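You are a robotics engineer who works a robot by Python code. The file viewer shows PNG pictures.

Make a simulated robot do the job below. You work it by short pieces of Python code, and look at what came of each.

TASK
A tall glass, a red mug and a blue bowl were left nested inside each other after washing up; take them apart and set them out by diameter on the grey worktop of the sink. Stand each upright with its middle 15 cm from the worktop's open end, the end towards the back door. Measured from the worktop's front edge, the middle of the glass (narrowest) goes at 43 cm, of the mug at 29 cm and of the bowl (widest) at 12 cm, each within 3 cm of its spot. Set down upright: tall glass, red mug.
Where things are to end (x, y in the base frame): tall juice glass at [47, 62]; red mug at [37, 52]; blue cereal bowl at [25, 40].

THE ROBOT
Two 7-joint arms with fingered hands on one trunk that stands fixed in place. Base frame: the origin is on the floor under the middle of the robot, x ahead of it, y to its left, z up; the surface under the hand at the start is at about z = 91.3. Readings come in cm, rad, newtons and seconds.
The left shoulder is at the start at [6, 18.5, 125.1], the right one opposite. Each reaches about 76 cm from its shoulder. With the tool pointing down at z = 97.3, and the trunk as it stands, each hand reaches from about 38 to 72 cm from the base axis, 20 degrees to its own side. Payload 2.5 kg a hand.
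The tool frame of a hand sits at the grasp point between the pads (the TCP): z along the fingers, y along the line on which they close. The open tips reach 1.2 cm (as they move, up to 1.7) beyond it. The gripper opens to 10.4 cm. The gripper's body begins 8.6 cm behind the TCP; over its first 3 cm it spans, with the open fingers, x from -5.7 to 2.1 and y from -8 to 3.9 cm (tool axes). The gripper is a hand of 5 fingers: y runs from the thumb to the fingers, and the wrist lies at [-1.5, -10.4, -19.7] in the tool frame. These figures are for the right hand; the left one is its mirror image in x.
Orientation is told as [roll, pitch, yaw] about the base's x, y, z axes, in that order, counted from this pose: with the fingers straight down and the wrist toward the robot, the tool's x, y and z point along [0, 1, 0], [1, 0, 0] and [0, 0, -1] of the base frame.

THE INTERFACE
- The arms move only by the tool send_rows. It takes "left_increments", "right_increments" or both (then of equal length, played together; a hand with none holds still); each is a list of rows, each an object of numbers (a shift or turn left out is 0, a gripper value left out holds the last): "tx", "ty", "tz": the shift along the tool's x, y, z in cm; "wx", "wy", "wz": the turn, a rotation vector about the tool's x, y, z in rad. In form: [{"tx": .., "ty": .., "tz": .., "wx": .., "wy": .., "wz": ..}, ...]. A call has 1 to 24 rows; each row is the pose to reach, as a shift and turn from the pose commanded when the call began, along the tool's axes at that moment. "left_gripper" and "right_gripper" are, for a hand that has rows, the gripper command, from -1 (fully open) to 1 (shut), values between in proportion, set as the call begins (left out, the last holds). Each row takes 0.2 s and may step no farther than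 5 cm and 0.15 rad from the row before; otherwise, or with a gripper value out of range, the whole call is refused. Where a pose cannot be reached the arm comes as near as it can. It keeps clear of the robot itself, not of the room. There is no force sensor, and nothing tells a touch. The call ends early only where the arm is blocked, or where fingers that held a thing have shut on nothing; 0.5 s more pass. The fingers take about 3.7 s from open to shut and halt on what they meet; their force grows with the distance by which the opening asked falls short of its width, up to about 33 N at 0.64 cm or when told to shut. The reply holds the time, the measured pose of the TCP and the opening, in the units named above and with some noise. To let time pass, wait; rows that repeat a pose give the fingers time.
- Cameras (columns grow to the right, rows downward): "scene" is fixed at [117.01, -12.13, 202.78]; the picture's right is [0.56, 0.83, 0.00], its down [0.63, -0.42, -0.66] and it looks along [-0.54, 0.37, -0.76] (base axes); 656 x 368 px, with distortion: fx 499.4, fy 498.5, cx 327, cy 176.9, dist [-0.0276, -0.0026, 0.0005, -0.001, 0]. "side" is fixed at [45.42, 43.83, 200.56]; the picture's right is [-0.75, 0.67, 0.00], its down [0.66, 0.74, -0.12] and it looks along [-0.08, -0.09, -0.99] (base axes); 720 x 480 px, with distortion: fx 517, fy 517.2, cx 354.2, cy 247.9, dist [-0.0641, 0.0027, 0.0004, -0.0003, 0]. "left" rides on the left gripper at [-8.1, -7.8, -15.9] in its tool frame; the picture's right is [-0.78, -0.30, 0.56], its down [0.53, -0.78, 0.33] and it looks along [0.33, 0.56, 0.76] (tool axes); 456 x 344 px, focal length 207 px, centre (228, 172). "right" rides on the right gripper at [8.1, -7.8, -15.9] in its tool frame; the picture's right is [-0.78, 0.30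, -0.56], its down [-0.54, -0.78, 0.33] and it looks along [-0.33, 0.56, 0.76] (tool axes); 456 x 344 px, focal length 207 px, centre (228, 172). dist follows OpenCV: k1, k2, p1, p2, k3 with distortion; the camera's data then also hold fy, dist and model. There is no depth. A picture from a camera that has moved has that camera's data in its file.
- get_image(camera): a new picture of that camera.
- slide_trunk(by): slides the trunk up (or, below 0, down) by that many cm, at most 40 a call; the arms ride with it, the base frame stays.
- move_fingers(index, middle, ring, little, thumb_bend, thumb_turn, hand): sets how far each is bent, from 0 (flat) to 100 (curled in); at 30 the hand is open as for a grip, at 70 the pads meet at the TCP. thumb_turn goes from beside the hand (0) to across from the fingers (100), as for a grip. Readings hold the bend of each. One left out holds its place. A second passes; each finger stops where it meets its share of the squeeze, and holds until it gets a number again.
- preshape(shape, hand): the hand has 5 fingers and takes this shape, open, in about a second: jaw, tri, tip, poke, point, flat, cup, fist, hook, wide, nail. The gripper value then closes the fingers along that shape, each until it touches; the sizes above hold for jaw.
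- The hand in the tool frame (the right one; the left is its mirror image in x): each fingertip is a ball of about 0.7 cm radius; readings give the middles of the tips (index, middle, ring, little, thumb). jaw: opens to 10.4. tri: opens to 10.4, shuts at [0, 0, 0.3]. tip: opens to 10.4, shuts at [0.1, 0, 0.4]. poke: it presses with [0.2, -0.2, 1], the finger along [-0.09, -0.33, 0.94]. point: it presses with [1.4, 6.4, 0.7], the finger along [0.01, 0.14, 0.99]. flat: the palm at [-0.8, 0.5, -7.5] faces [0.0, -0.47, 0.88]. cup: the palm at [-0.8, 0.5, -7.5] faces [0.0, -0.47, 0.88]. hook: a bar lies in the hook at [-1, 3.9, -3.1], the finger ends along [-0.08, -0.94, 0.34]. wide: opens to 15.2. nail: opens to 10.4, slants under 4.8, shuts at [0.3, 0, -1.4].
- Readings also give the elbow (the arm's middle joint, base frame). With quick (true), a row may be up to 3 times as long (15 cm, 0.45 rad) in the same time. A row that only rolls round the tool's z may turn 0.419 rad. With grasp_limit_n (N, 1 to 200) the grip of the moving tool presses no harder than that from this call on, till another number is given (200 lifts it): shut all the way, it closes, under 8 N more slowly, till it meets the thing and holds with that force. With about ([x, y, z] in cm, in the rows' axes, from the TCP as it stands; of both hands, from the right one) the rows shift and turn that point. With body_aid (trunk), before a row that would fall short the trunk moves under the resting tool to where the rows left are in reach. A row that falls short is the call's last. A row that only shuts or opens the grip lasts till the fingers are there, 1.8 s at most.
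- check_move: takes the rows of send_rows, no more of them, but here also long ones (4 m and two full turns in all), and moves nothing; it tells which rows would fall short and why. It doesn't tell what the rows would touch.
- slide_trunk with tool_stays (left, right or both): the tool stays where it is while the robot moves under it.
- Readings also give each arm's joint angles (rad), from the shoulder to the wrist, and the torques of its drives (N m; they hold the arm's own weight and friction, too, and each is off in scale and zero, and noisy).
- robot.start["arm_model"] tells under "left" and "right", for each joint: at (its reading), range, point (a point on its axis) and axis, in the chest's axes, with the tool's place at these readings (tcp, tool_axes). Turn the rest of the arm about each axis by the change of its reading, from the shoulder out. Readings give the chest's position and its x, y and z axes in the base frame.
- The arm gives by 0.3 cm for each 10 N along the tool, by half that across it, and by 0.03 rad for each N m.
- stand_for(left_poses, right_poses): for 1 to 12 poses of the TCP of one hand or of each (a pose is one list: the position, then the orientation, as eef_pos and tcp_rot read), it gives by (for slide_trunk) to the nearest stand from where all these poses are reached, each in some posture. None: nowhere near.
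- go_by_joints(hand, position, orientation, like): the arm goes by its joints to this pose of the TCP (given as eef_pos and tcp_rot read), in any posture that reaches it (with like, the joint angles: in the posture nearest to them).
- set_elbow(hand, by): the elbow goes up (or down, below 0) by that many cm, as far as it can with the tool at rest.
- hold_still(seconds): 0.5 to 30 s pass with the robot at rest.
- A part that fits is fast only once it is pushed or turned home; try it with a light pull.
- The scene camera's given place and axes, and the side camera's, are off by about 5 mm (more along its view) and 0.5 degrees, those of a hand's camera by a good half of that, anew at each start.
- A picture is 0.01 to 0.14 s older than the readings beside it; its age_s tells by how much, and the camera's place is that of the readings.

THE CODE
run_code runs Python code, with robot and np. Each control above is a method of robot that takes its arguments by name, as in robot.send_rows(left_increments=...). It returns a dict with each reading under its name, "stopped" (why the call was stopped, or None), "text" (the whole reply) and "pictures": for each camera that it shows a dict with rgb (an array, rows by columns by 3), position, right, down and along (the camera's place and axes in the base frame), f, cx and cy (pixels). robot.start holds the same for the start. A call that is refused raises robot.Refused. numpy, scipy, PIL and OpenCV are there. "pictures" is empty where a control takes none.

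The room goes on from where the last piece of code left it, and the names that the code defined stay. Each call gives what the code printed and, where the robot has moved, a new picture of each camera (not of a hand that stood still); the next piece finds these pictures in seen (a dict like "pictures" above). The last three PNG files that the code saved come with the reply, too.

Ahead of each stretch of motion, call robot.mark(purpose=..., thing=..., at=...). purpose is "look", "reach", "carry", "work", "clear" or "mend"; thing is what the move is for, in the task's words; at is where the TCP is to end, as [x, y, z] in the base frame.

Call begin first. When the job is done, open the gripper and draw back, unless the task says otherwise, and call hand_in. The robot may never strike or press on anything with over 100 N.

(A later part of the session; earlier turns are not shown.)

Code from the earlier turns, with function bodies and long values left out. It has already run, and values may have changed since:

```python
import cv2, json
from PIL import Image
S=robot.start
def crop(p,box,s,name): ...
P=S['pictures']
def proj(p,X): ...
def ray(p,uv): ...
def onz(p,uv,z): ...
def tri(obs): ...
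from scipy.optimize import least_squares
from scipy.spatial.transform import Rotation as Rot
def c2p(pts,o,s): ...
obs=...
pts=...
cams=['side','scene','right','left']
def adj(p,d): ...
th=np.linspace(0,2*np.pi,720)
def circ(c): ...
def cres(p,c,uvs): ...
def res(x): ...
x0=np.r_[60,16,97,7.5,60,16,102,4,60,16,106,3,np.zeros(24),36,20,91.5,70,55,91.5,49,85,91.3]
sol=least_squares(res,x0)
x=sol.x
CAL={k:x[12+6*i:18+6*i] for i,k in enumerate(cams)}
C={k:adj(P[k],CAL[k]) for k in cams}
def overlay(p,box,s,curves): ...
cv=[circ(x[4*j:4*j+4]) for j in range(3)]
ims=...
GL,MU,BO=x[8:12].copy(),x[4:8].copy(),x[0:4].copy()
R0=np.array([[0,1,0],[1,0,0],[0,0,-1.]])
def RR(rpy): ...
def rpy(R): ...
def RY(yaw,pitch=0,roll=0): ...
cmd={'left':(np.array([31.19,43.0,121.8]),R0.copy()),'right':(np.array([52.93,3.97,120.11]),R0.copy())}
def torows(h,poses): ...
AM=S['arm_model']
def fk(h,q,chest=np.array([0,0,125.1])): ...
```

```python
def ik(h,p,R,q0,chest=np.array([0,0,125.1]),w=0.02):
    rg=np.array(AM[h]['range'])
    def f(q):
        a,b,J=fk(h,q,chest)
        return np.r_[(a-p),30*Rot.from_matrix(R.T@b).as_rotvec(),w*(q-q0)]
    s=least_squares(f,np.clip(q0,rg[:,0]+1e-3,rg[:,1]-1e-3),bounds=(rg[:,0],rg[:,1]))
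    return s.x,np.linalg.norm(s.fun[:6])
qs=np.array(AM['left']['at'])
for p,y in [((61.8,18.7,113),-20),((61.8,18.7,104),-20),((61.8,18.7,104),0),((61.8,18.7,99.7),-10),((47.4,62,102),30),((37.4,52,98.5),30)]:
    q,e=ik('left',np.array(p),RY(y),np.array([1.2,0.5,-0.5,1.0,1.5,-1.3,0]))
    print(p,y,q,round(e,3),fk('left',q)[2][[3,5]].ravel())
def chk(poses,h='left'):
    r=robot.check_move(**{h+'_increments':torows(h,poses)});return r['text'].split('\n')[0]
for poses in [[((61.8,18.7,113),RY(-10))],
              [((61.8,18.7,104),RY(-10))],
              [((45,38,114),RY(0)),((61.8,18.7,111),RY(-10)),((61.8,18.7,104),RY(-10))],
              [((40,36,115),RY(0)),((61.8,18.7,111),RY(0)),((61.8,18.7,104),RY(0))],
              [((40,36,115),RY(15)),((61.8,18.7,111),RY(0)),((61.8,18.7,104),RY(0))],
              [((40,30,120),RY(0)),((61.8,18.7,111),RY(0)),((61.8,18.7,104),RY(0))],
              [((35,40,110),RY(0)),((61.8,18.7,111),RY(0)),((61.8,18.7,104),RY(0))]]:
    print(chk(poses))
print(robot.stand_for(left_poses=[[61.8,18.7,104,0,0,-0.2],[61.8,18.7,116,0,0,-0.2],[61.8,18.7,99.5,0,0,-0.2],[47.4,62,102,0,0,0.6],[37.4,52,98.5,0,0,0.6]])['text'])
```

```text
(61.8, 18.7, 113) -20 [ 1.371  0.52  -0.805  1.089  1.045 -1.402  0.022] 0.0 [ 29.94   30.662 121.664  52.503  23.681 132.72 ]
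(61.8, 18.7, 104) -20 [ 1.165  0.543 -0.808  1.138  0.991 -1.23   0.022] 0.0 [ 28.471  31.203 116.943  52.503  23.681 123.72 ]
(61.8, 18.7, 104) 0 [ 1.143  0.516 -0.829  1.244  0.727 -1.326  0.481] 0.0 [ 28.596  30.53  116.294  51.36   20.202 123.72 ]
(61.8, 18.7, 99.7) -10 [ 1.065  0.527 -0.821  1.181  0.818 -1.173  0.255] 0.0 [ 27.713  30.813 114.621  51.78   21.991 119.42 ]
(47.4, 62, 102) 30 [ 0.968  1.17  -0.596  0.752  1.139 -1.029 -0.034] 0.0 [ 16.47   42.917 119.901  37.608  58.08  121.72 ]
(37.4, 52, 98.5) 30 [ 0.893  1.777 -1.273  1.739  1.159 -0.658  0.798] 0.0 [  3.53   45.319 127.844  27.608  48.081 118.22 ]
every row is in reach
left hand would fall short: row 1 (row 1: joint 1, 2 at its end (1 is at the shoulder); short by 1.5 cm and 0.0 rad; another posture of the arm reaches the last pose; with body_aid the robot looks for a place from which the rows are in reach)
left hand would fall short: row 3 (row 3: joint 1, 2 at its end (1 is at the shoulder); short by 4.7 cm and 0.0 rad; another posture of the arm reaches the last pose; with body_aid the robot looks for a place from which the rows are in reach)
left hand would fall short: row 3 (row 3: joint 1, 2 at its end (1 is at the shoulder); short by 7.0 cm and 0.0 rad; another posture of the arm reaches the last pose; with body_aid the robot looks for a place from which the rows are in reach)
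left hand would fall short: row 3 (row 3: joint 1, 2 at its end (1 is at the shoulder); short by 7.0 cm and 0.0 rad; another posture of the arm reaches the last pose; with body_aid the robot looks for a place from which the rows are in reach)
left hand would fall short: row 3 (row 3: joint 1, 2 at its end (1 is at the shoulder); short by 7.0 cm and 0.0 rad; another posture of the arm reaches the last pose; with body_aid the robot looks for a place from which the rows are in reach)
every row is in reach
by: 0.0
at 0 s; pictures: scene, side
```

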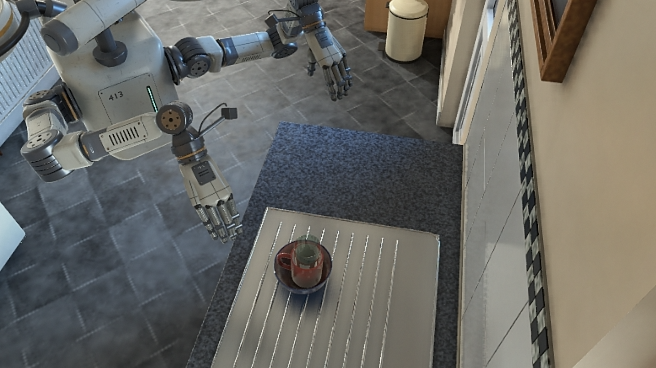

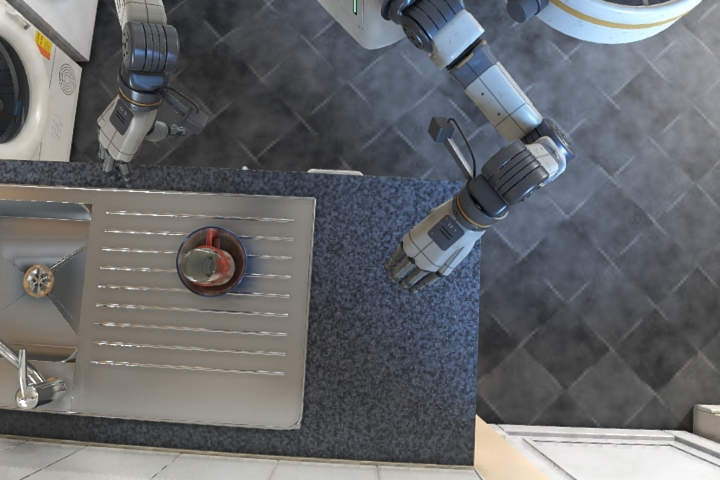

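```python
from scipy.spatial.transform import Slerp
from scipy.ndimage import gaussian_filter1d
def path(start,wps,v=3.5,w=0.11,rnd=2.0,n=None,ramp=2.5):
    """rounded polyline through wps, eased at both ends"""
    W=[(np.array(p,float),R) for p,R in [start]+list(wps)]
    L=[0]
    for (a,Ra),(b,Rb) in zip(W[:-1],W[1:]):
        L.append(L[-1]+max(np.linalg.norm(b-a),Rot.from_matrix(Ra.T@Rb).magnitude()*v/w,1e-3))
    L=np.array(L);N=600;s=np.linspace(0,L[-1],N);ds=s[1]
    Pp=np.stack([np.interp(s,L,[p[i] for p,_ in W]) for i in range(3)],1)
    Q=Slerp(L,Rot.from_matrix([R for _,R in W]))(np.clip(s,0,L[-1])).as_quat()
    for i in range(1,N):
        if Q[i]@Q[i-1]<0:Q[i]*=-1
    A=np.hstack([Pp,Q])
    if len(W)>2 and rnd>0:
        E=np.vstack([2*A[0]-A[:0:-1],A,2*A[-1]-A[-2::-1]]);A=gaussian_filter1d(E,rnd/ds,axis=0)[N-1:2*N-1]
    if n is None:n=max(2,int(np.ceil(L[-1]/v+ramp-0.5)))
    k=np.arange(n)+0.5;vel=np.minimum(1,np.minimum(k+0.2,n-k+0.2)/ramp);u=np.cumsum(vel)/vel.sum()*L[-1]
    out=[]
    for ui in u:
        a=np.array([np.interp(ui,s,A[:,j]) for j in range(7)]);out.append((a[:3],Rot.from_quat(a[3:]).as_matrix()))
    out[-1]=W[-1]
    return out
def show(r,h='left'):
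    print('stopped',r['stopped'],'clock',r['clock'],'chest',r['chest position'])
    for k in('eef_pos','tcp_rot','opening','bend','fingertips','joint angles','joint torques','elbow'):print(' ',k,r[h+'_'+k])
    ex=[k for k in r if k not in S]
    for k in ex: print('  !',k,r[k])
def go(left=None,right=None,**kw):
    a={}
    for h,ps in(('left',left),('right',right)):
        if ps is not None:a[h+'_increments']=torows(h,ps)
    t=robot.check_move(**a)['text']
    if 'every row is in reach' not in t: raise RuntimeError(t)
    r=robot.send_rows(**a,**kw)
    for h,ps in(('left',left),('right',right)):
        if ps is not None:
            cmd[h]=(np.array(ps[-1][0],float),ps[-1][1]);show(r,h)
            print('  err',np.array(r[h+'_eef_pos'])-cmd[h][0],Rot.from_matrix(RR(r[h+'_tcp_rot'])@cmd[h][1].T).as_rotvec())
    if r['stopped']: raise RuntimeError(r['text'])
    return r
y0,y1=-15,40
rest=[((61.8,18.7,104),RY(y0)),((61.8,18.7,116),RY(y0)),((55,42,113),RY((y0+y1)/2)),((47.4,62,106),RY(y1)),((47.4,62,102),RY(y1)),((47.4,62,110),RY(y1)),
       ((61.6,18.5,107),RY(y0)),((61.6,18.5,99.7),RY(y0)),((61.6,18.5,108),RY(y0)),((37.4,52,104),RY(y1)),((37.4,52,98.5),RY(y1)),((37.4,52,107),RY(y1)),((61.6,18.5,103),RY(y0)),((61.6,18.5,95),RY(y0))]
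for via in [(35,40,110),(36,40,112),(38,38,112),(34,41,112),(36,40,114),(40,37,111),(42,42,111)]:
    print(via,chk([(via,RY(0)),((61.8,18.7,110.5),RY(y0))]+rest))
qg,e=ik('left',np.array((61.8,18.7,111)),RY(y0),np.array([1.0,0.4,-0.5,1.1,1.0,-1.4,0]))
print(qg)
for u in np.linspace(0,1,11):
    p,R,J=fk('left',qs+(qg-qs)*u);print(p,np.degrees(rpy(R)),J[3])
```

```text
(35, 40, 110) every row is in reach
(36, 40, 112) every row is in reach
(38, 38, 112) left hand would fall short: row 14 (row 14: the arm would meet the robot's body; short by 2.4 cm and 0.0 rad; another posture of the arm reaches the last pose; with body_aid the robot looks for a place from which the rows are in reach)
(34, 41, 112) left hand would fall short: row 3, 9, 10, 11, 15, 16 (row 3: joint 1, 2 at its end (1 is at the shoulder); short by 4.4 cm and 0.0 rad; another posture of the arm reaches the last pose; with body_aid the robot looks for a place from which the rows are in reach)
(36, 40, 114) left hand would fall short: row 3, 4, 9, 10, 11, 15, 16 (row 3: joint 1, 2 at its end (1 is at the shoulder); short by 4.4 cm and 0.0 rad; another posture of the arm reaches the last pose; with body_aid the robot looks for a place from which the rows are in reach)
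(40, 37, 111) left hand would fall short: row 14 (row 14: the arm would meet the robot's body; short by 2.6 cm and 0.0 rad; another posture of the arm reaches the last pose; with body_aid the robot looks for a place from which the rows are in reach)
(42, 42, 111) every row is in reach
[ 1.227  0.438 -0.579  1.151  0.797 -1.477  0.062]
[ 31.22  42.99 121.79] [0.    0.    0.006] [  6.02  45.09 120.02]
[ 33.213  44.039 119.037] [-6.458 -0.407  3.206] [  6.949  44.489 117.584]
[ 35.753  44.143 116.071] [-12.148  -0.018   5.049] [  8.515  43.639 115.376]
[ 38.819  43.196 113.181] [-16.737   0.832   5.449] [ 10.648  42.539 113.551]
[ 42.294  41.196 110.657] [-19.944   1.801   4.471] [ 13.244  41.193 112.24 ]
[ 45.991  38.256 108.735] [-21.531   2.599   2.323] [ 16.166  39.614 111.547]
[ 49.695  34.589 107.566] [-21.292   3.03   -0.695] [ 19.258  37.817 111.539]
[ 53.215  30.486 107.215] [-19.068   2.997  -4.238] [ 22.351  35.825 112.242]
[ 56.423  26.27  107.678] [-14.77    2.475  -7.973] [ 25.278  33.663 113.641]
[ 59.276  22.255 108.936] [ -8.389   1.473 -11.625] [ 27.88   31.361 115.68 ]
[ 61.8  18.7 111. ] [ -0.  -0. -15.] [ 30.019  28.952 118.267]
at 0 s; pictures: scene, side
```

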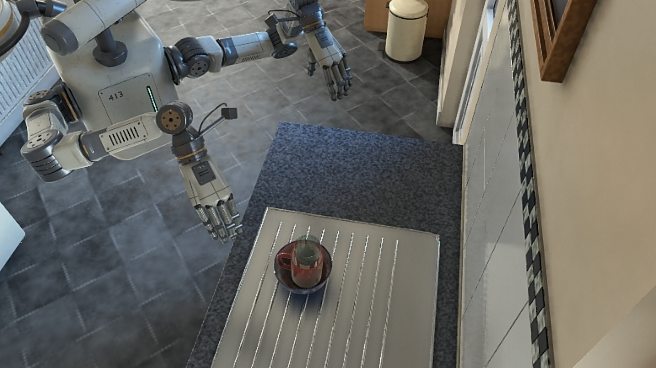

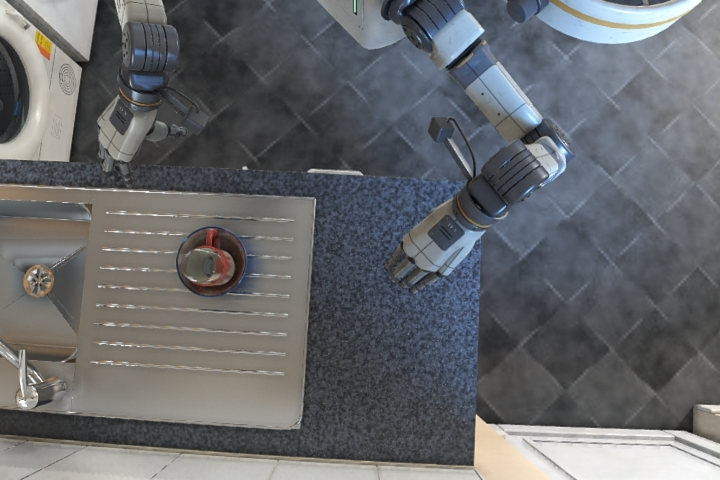

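```python
robot.mark(purpose='clear',thing='right hand out of the way of the nested glass, mug and bowl',at=[52,-14,119])
r=go(right=path(cmd['right'],[((52,-14,119),RY(28))],v=4.2,w=0.12,ramp=2))
YG=-15;Rg=RY(YG)
pg=np.array([GL[0],GL[1],104.1])-Rg[:,0]*0.2
robot.mark(purpose='reach',thing='tall glass',at=[float(v) for v in pg])
r=robot.preshape(shape='tri',hand='left');show(r)
ph=np.array([pg[0],pg[1],113.])
qg,e=ik('left',ph,Rg,np.array([1.0,0.45,-0.55,1.1,1.0,-1.4,0]))
r=robot.go_by_joints(hand='left',position=[float(v) for v in ph],orientation=[float(v) for v in rpy(Rg)],like=[float(v) for v in qg]);show(r)
cmd['left']=(ph,Rg);print(ph,rpy(Rg))
```

```text
stopped None clock 1.6 chest [-0.03, 0.08, 125.1]
  eef_pos [52.05, -14.03, 118.88]
  tcp_rot [0.002, 0.0, 0.488]
  opening 10.37
  bend [30.0, 30.0, 30.0, 30.0, 30.0, 97.0]
  fingertips [[0.61, 5.82, 0.31], [-1.16, 5.88, 0.38], [-2.83, 5.84, 0.01], [-4.24, 5.71, -1.86], [-0.01, -5.88, 0.17]]
  joint angles [1.733, 0.812, -1.307, 1.597, -1.646, 1.332, -2.817]
  joint torques [9.79, -0.53, 4.8, -0.76, -0.2, -0.63, -0.07]
  elbow [25.47, -37.01, 128.68]
  ! right joints allow a turn about the tool's z of [2.269, 0.0]
  err [ 0.05 -0.03 -0.12] [ 0.002  0.001 -0.001]
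stopped None clock 2.5 chest [-0.03, 0.09, 125.1]
  eef_pos [31.13, 42.97, 121.81]
  tcp_rot [-0.001, 0.0, 0.001]
  opening 10.19
  bend [31.0, 30.0, 93.0, 93.0, 30.0, 97.0]
  fingertips [[-0.78, 5.77, 0.25], [0.87, 5.91, 0.39], [2.59, -0.7, -5.26], [3.54, -0.85, -5.61], [0.01, -5.88, 0.24]]
  joint angles [-0.168, 1.318, 1.122, 1.899, 1.496, -1.901, 0.105]
  joint torques [3.0, 8.01, 3.43, -0.61, -0.22, 0.64, 0.06]
  elbow [6.18, 45.18, 119.85]
stopped None clock 6.0 chest [-0.03, 0.09, 125.06]
  eef_pos [61.78, 18.47, 112.97]
  tcp_rot [-0.003, -0.001, -0.262]
  opening 10.19
  bend [31.0, 30.0, 95.0, 96.0, 30.0, 97.0]
  fingertips [[-0.78, 5.77, 0.25], [0.87, 5.91, 0.39], [2.52, -0.58, -5.5], [3.56, -0.86, -5.97], [-0.03, -5.95, 0.21]]
  joint angles [1.292, 0.445, -0.62, 1.133, 0.838, -1.497, 0.079]
  joint torques [12.39, -0.03, 2.94, 1.92, -0.27, 0.54, 0.05]
  elbow [30.57, 29.19, 119.79]
[ 61.726  18.486 113.   ] [ 0.     0.    -0.262]
at 6 s; pictures: scene, right, left, side
```

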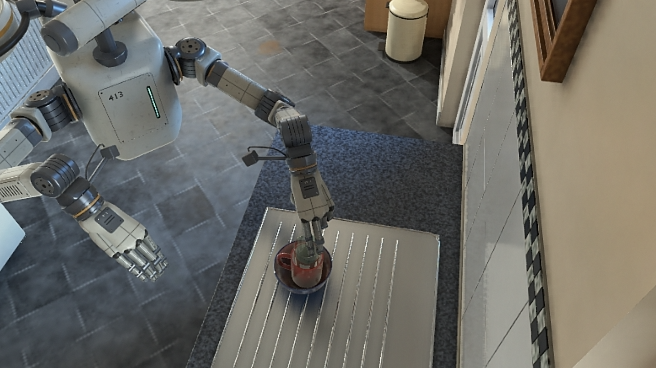

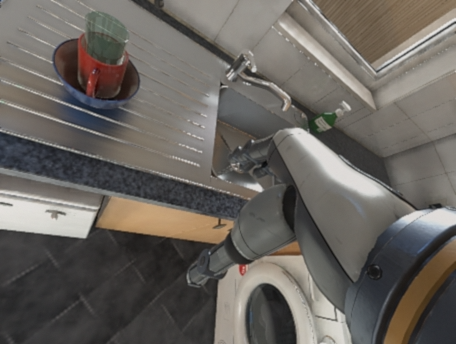

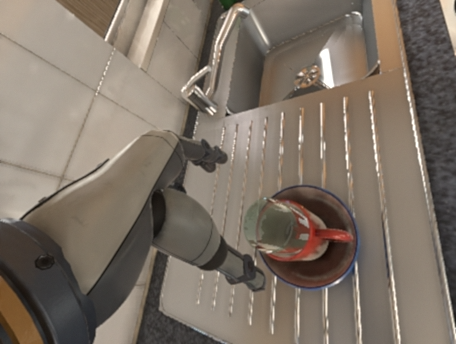

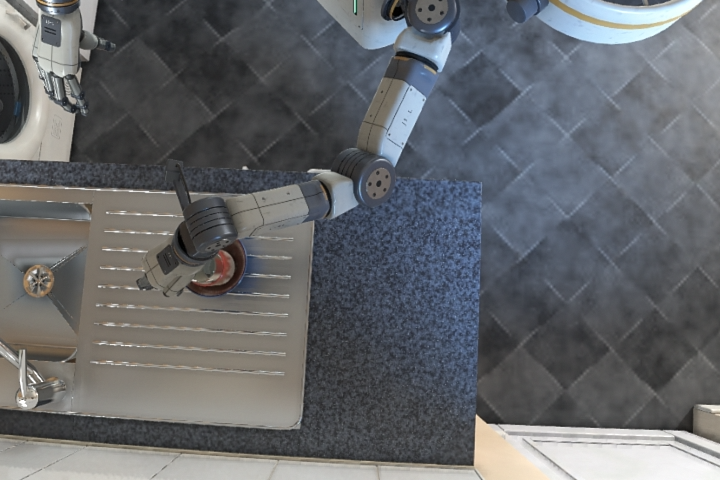

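```python
P1=dict(seen)
def cal(p,k):
    if k in('side','scene'): return adj(p,CAL[k])
    A0=np.stack([P[k][a] for a in('right','down','along')],1);A1=np.stack([p[a] for a in('right','down','along')],1)
    M=A1@A0.T
    return adj(p,np.r_[M@CAL[k][:3],M@CAL[k][3:]])
def toolpts(r,X,h='left'): return np.array(r[h+'_eef_pos'])+np.atleast_2d(X)@RR(r[h+'_tcp_rot']).T
r1=r
tips=toolpts(r,np.array(r['left_fingertips']))
def ov(p,box,s,curves=[],pts=[]):
    im=overlay(p,box,s,curves)
    for X in pts:
        u=(proj(p,X)[0]-np.array(box[:2])+0.5)*s-0.5;cv2.circle(im,(int(round(u[0])),int(round(u[1]))),4,(0,255,0),1)
    return im
Image.fromarray(ov(cal(P1['left'],'left'),(150,120,370,300),5,cv,tips)).save('a.png')
Image.fromarray(ov(cal(P1['scene'],'scene'),(270,170,360,270),10,[],tips)).save('b.png')
Image.fromarray(ov(cal(P1['side'],'side'),(125,225,215,310),10,[],tips)).save('c.png')
```

```text
at 6 s; pictures: a.png, b.png, c.png
```

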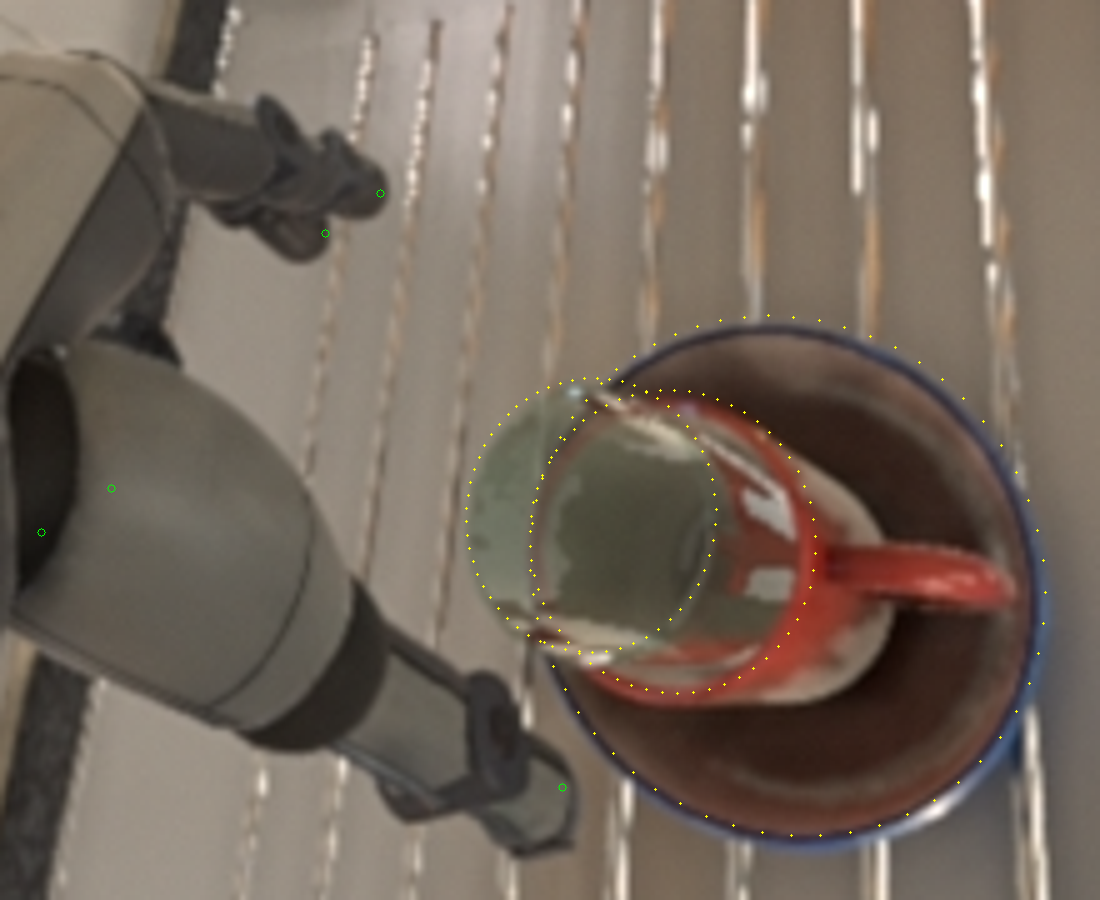

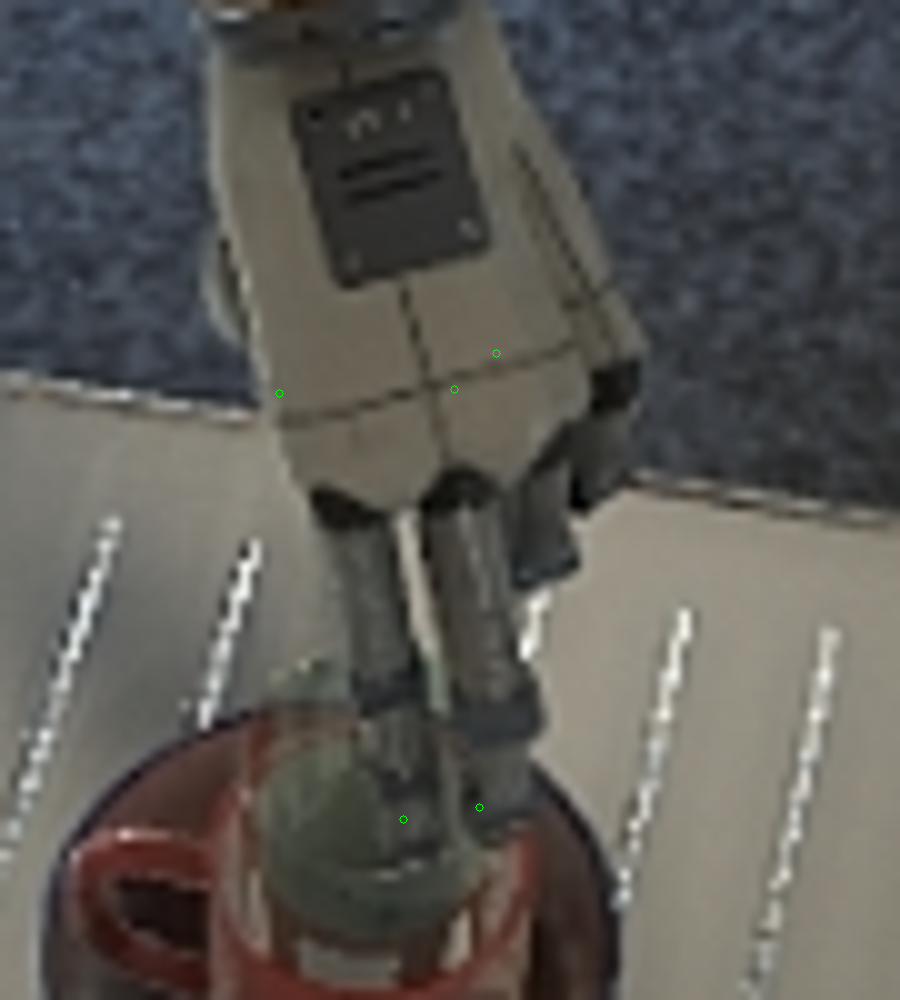

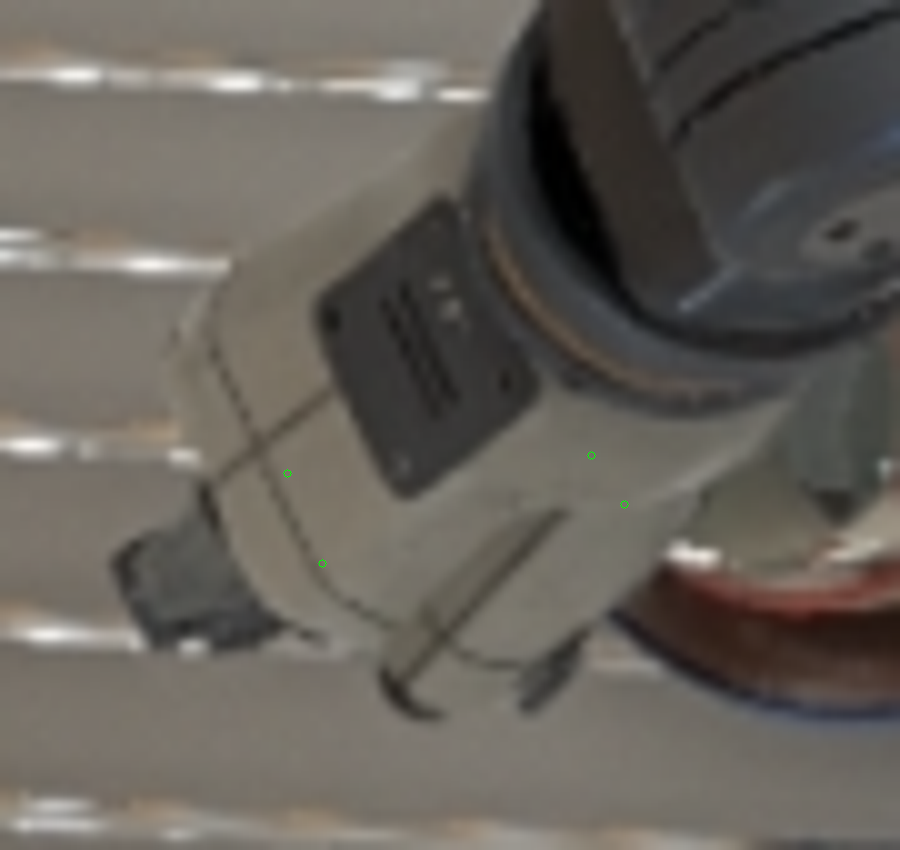

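```python
obs2={'bowl':c2p([(770,322),(960,398),(1040,600),(815,845),(600,745),(680,338)],(150,120),5),
      'mug':c2p([(690,402),(817,555),(680,706),(780,452),(590,680)],(150,120),5),
      'glass':c2p([(467,520),(575,388),(520,630),(492,440)],(150,120),5)}
def res2(x):
    global CAL
    CAL={k:x[12+6*i:18+6*i] for i,k in enumerate(cams)}
    p=cal(P1['left'],'left');r=list(res(x))
    for j,o in enumerate(obs): r+=list(np.array(cres(p,x[4*j:4*j+4],obs2[o]))/0.6)
    return np.array(r)
sol=least_squares(res2,x);x=sol.x;res2(x)
print(x[:12].reshape(3,4));print(x[12:36].reshape(4,6));print(x[36:].reshape(-1,3));print(sol.cost,len(sol.fun))
GL,MU,BO=x[8:12].copy(),x[4:8].copy(),x[0:4].copy();cv=[circ(c) for c in(BO,MU,GL)]
def totool(r,X,h='left'): return (np.array(X)-np.array(r[h+'_eef_pos']))@RR(r[h+'_tcp_rot'])
def onx(r,p,uv,xx):
    o=totool(r,p['position']);d=ray(p,uv)@RR(r['left_tcp_rot']);return o+d*(xx-o[0])/d[0]
pl,ps=cal(P1['left'],'left'),cal(P1['scene'],'scene')
X,e=tri([(pl,c2p((150,335),(150,120),5)),(ps,c2p((540,572),(270,170),10))]);print('ring PIP',totool(r1,X),e)
for nm,uv,xx in [('thumb IP',(500,735),-0.9),('thumb tip',(540,815),0),('thumb end',(565,845),0),('thumb MCP',(310,665),0),('idx PIP',(283,128),-1.7),('idx DIP',(338,152),-1.5),('idx tip',(360,190),-0.78),('ring edge',(178,358),2.2)]:
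    print(nm,onx(r1,pl,c2p(uv,(150,120),5),xx))
print(onz(cal(P1['side'],'side'),(482,182),91.3))
```

```text
[[ 60.78   17.755  97.528   7.173]
 [ 61.473  18.624 101.823   3.89 ]
 [ 61.72   18.775 106.091   3.129]]
[[ 0.042 -0.358 -0.558  0.003 -0.002  0.001]
 [-0.067  0.045 -0.079 -0.004  0.004  0.004]
 [-0.116 -0.145  0.262 -0.001 -0.001  0.   ]
 [ 0.219  0.342 -0.1    0.008  0.001  0.002]]
[[36.121 20.686 91.543]
 [70.2   54.682 91.493]
 [48.68  83.957 91.307]]
41.094006635344286 115
ring PIP [ 3.099  3.195 -3.581] [array([-1.6,  1.1]), array([-0.6,  0.6])]
thumb IP [-0.9   -5.33  -2.853]
thumb tip [ 0.    -6.158 -0.773]
thumb end [ 0.    -6.596 -0.337]
thumb MCP [-0.    -4.12  -5.263]
idx PIP [-1.7    4.128 -4.682]
idx DIP [-1.5    4.926 -2.578]
idx tip [-0.78   5.487 -0.689]
ring edge [ 2.2    2.201 -3.785]
[ 7.018 41.991 91.3  ]
at 6 s; pictures: none, as the robot has not moved
```

```python
pg=np.array([GL[0],GL[1],104.1])-Rg[:,0]*0.03
robot.mark(purpose='reach',thing='tall glass',at=[float(v) for v in pg])
r=go(left=path(cmd['left'],[(pg,Rg)],v=2.6,ramp=2),left_gripper=-0.7)
r=go(left=[cmd['left']],left_gripper=1,grasp_limit_n=14)
print(r['text'])
```

```text
stopped None clock 7.4 chest [-0.03, 0.09, 125.06]
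  eef_pos [61.7, 18.75, 104.16]
  tcp_rot [-0.003, 0.0, -0.262]
  opening 8.83
  bend [36.0, 36.0, 95.0, 96.0, 36.0, 98.0]
  fingertips [[-0.85, 5.14, 0.45], [0.98, 5.16, 0.41], [2.52, -0.58, -5.5], [3.58, -0.81, -6.19], [-0.04, -5.22, 0.28]]
  joint angles [1.082, 0.475, -0.623, 1.183, 0.799, -1.326, 0.075]
  joint torques [11.97, 1.54, 3.76, 2.53, -0.14, 0.64, 0.05]
  elbow [28.56, 29.78, 114.64]
  ! left joints allow a turn about the tool's z of [0.698, -1.571]
  err [-0.013  0.004  0.06 ] [-0.003  0.001 -0.   ]
stopped None clock 9.7 chest [-0.02, 0.09, 125.06]
  eef_pos [61.69, 18.78, 104.17]
  tcp_rot [-0.003, 0.001, -0.263]
  opening 5.38
  bend [51.0, 53.0, 98.0, 99.0, 47.0, 100.0]
  fingertips [[-0.94, 3.21, 0.43], [0.82, 3.02, 0.37], [2.5, -0.74, -5.92], [3.55, -0.72, -6.49], [0.07, -3.98, 0.29]]
  joint angles [1.084, 0.475, -0.623, 1.183, 0.799, -1.328, 0.075]
  joint torques [12.31, 0.5, 3.36, 2.14, -0.14, 0.62, 0.09]
  elbow [28.52, 29.91, 114.93]
  ! left joints allow a turn about the tool's z of [0.698, -1.571]
  err [-0.023  0.034  0.07 ] [-0.003  0.002 -0.001]
clock: 9.7
left_eef_pos: [61.69, 18.78, 104.17]
left_tcp_rot: [-0.003, 0.001, -0.263]
left_opening: 5.38
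left_shape: tri
left_bend: [51.0, 53.0, 98.0, 99.0, 47.0, 100.0]
left_fingertips: [[-0.94, 3.21, 0.43], [0.82, 3.02, 0.37], [2.5, -0.74, -5.92], [3.55, -0.72, -6.49], [0.07, -3.98, 0.29]]
left_joint angles: [1.084, 0.475, -0.623, 1.183, 0.799, -1.328, 0.075]
left_joint torques: [12.31, 0.5, 3.36, 2.14, -0.14, 0.62, 0.09]
left_elbow: [28.52, 29.91, 114.93]
right_eef_pos: [52.07, -13.98, 118.9]
right_tcp_rot: [0.002, 0.002, 0.486]
right_opening: 10.37
right_shape: jaw
right_bend: [30.0, 30.0, 30.0, 30.0, 30.0, 97.0]
right_fingertips: [[0.61, 5.82, 0.31], [-1.16, 5.88, 0.38], [-2.83, 5.84, 0.01], [-4.24, 5.71, -1.86], [-0.01, -5.88, 0.17]]
right_joint angles: [1.737, 0.808, -1.307, 1.595, -1.646, 1.335, -2.815]
right_joint torques: [9.35, -0.33, 4.69, -0.55, -0.23, -0.71, -0.06]
right_elbow: [25.44, -36.61, 128.75]
left joints allow a turn about the tool's z of: [0.698, -1.571]
trunk travel left (down, up): [-64.6, 29.4]
chest position: [-0.02, 0.09, 125.06]
chest axes: [[1.0, 0.0, -0.0001], [0.0, 1.0, 0.0], [0.0001, 0.0, 1.0]]
at 10 s; pictures: scene, left, side
```

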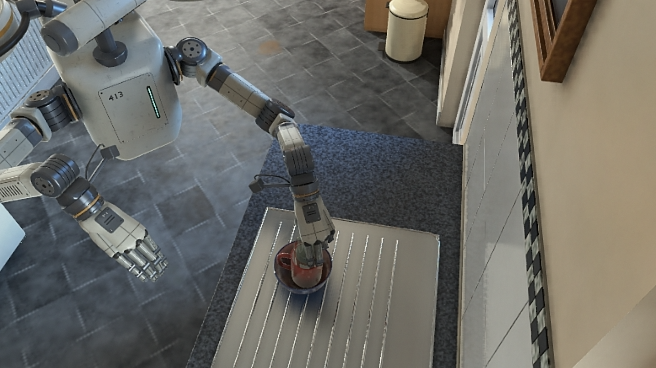

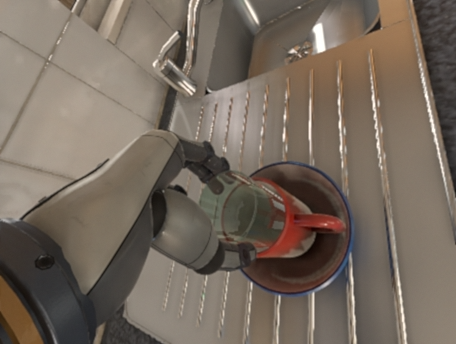

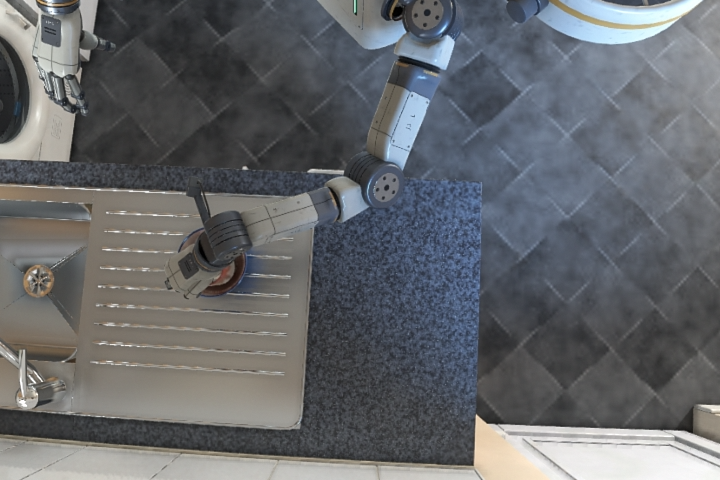

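```python
r2=r;P2=dict(seen);P2['right']=robot.get_image(camera='right')['pictures']['right']
tips=toolpts(r,np.array(r['left_fingertips']))[[0,1,4]]
Image.fromarray(ov(cal(P2['left'],'left'),(150,120,370,300),5,cv,tips)).save('a.png')
Image.fromarray(np.hstack([ov(cal(Q['scene'],'scene'),(270,215,340,300),9,cv,tips) for Q in(P1,P2)])).save('b.png')
Image.fromarray(np.hstack([ov(cal(Q['right'],'right'),(45,0,150,115),7,cv,tips) for Q in(P1,P2)])).save('c.png')
```

```text
at 10 s; pictures: a.png, b.png, c.png
```

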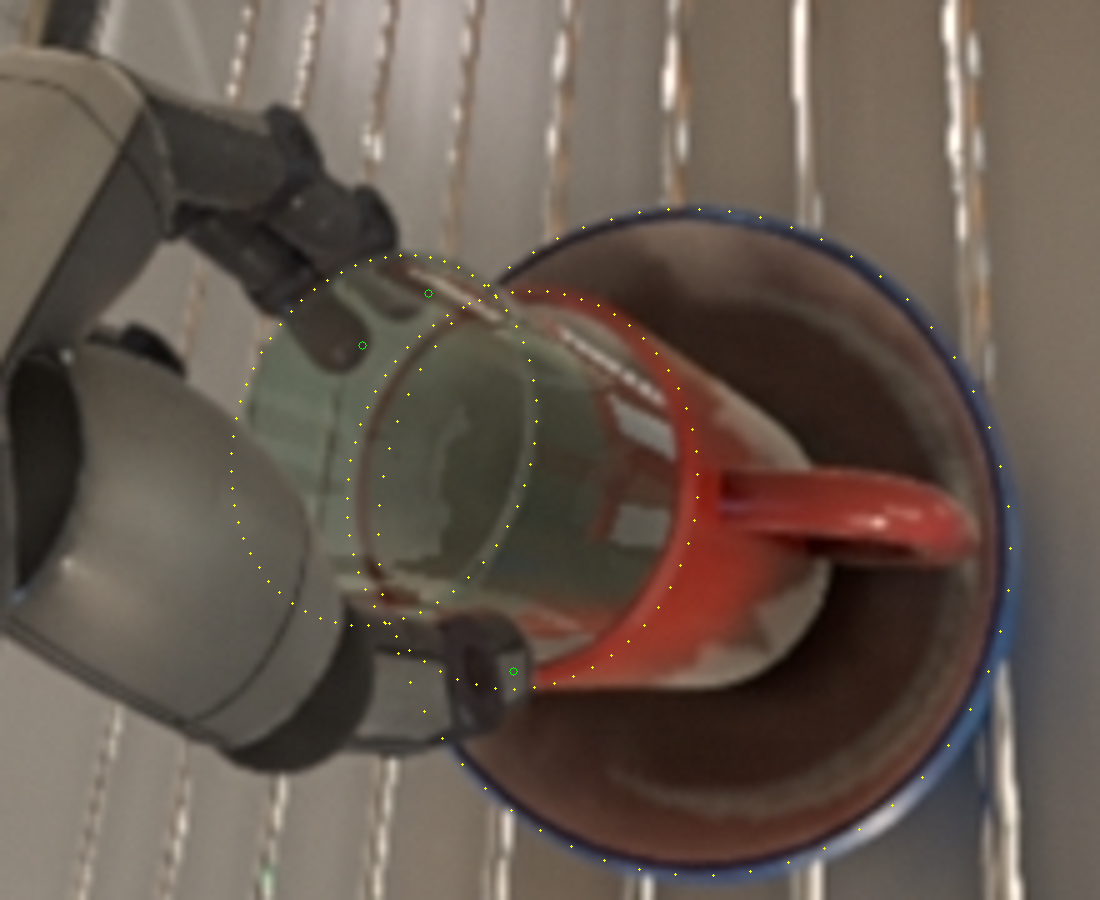

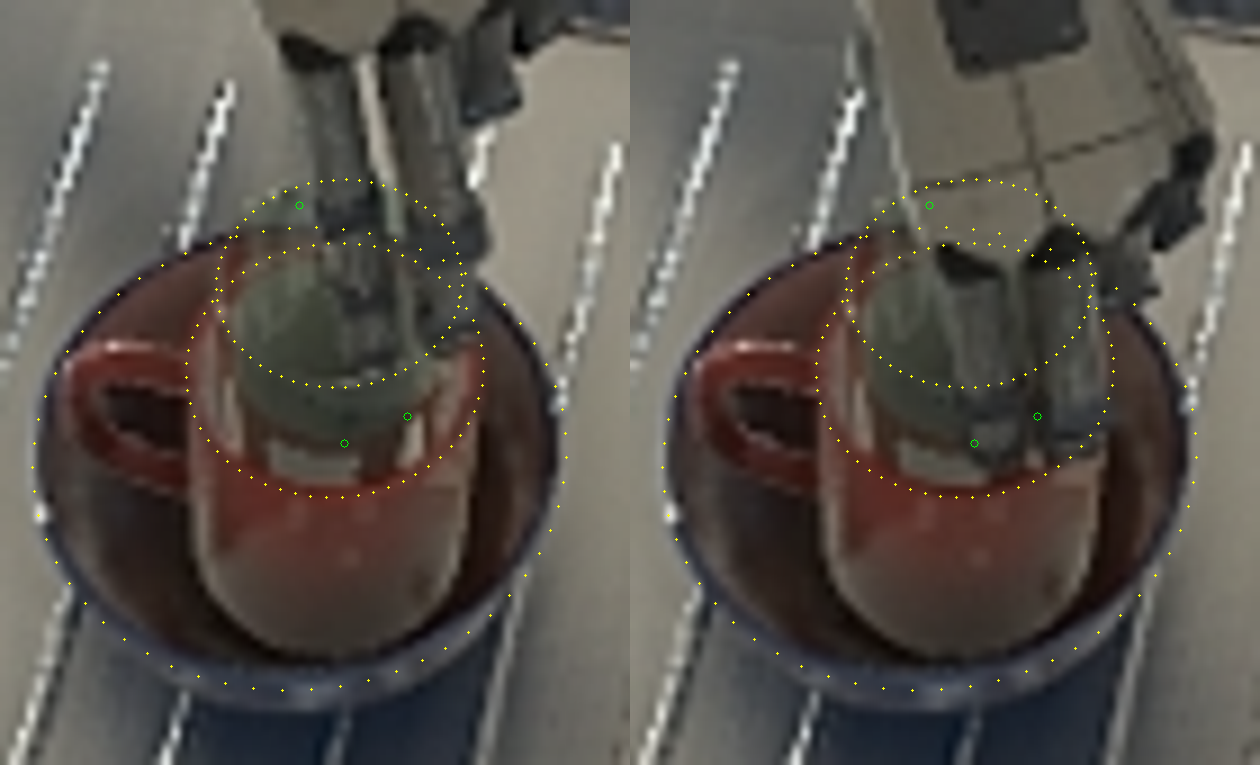

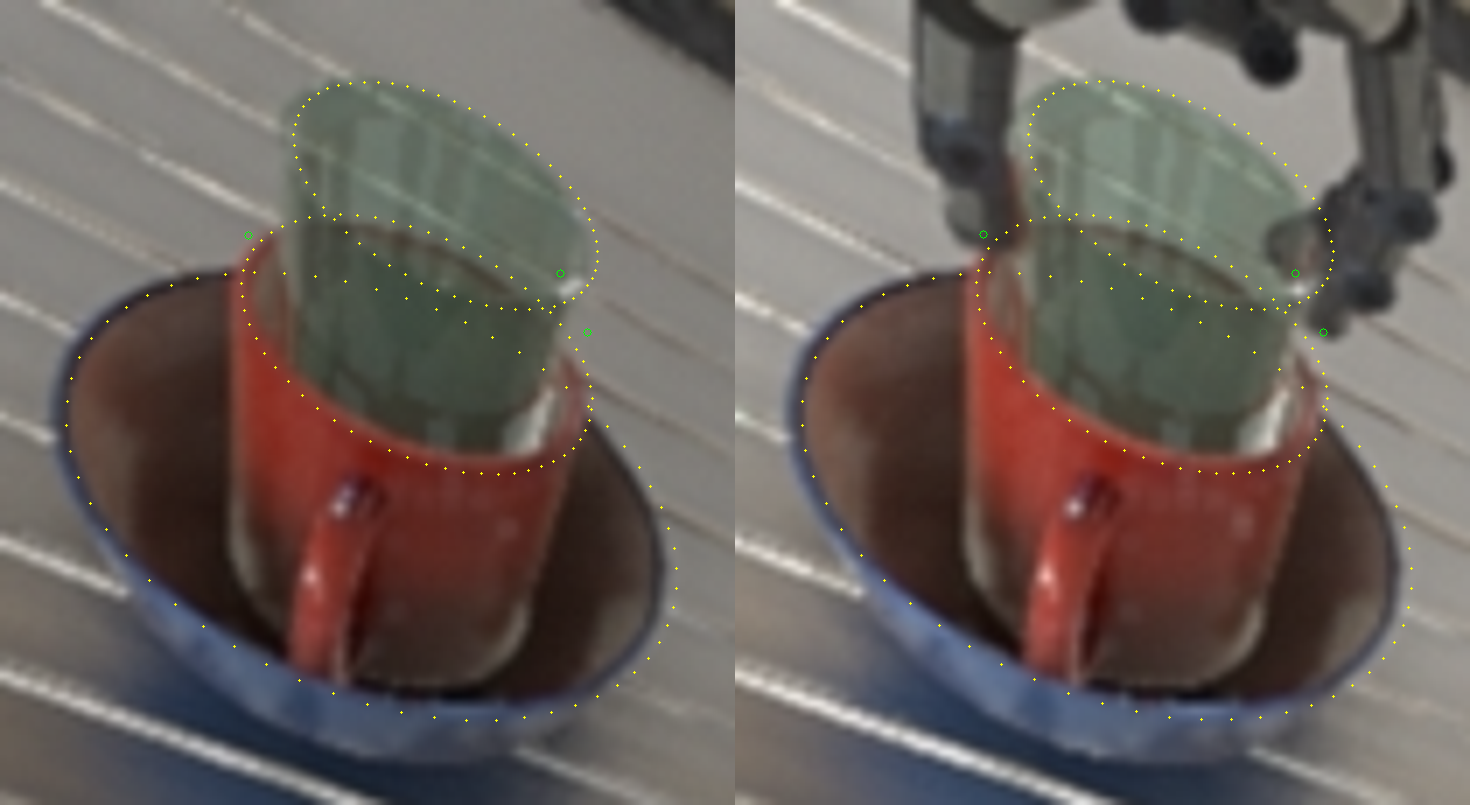

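```python
robot.mark(purpose='carry',thing='tall glass',at=[47.4,62,102.5])
r=go(left=path(cmd['left'],[(pg+[0,0,11.5],Rg)],v=2.2,ramp=2.5))
r3=r;P3={k:robot.get_image(camera=k)['pictures'][k] for k in cams}
def gl(dz,zb,rb): return [circ(GL+[0,0,dz,0]),circ([GL[0],GL[1],zb+dz,rb])]
g=gl(11.5,93.0,2.7)
Image.fromarray(ov(cal(P3['left'],'left'),(150,120,370,300),5,cv[:2]+g)).save('a.png')
Image.fromarray(ov(cal(P3['scene'],'scene'),(265,190,350,300),9,g)).save('b.png')
Image.fromarray(ov(cal(P3['right'],'right'),(45,0,150,115),8,cv[:2]+g)).save('c.png')
```

```text
stopped None clock 11.8 chest [-0.01, 0.1, 125.06]
  eef_pos [61.59, 18.65, 115.57]
  tcp_rot [-0.003, -0.001, -0.263]
  opening 5.19
  bend [51.0, 53.0, 100.0, 100.0, 48.0, 100.0]
  fingertips [[-0.94, 3.21, 0.43], [0.97, 3.03, 0.38], [2.48, -0.53, -6.51], [3.64, -0.44, -6.95], [0.07, -3.98, 0.29]]
  joint angles [1.349, 0.429, -0.597, 1.105, 0.834, -1.55, 0.063]
  joint torques [12.87, 0.81, 3.53, 3.07, -0.18, 0.83, 0.13]
  elbow [30.66, 28.77, 121.38]
  ! left joints allow a turn about the tool's z of [0.698, -1.396]
  err [-0.123 -0.096 -0.03 ] [-0.003 -0.    -0.001]
at 12 s; pictures: scene, left, side, a.png, b.png, c.png
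```

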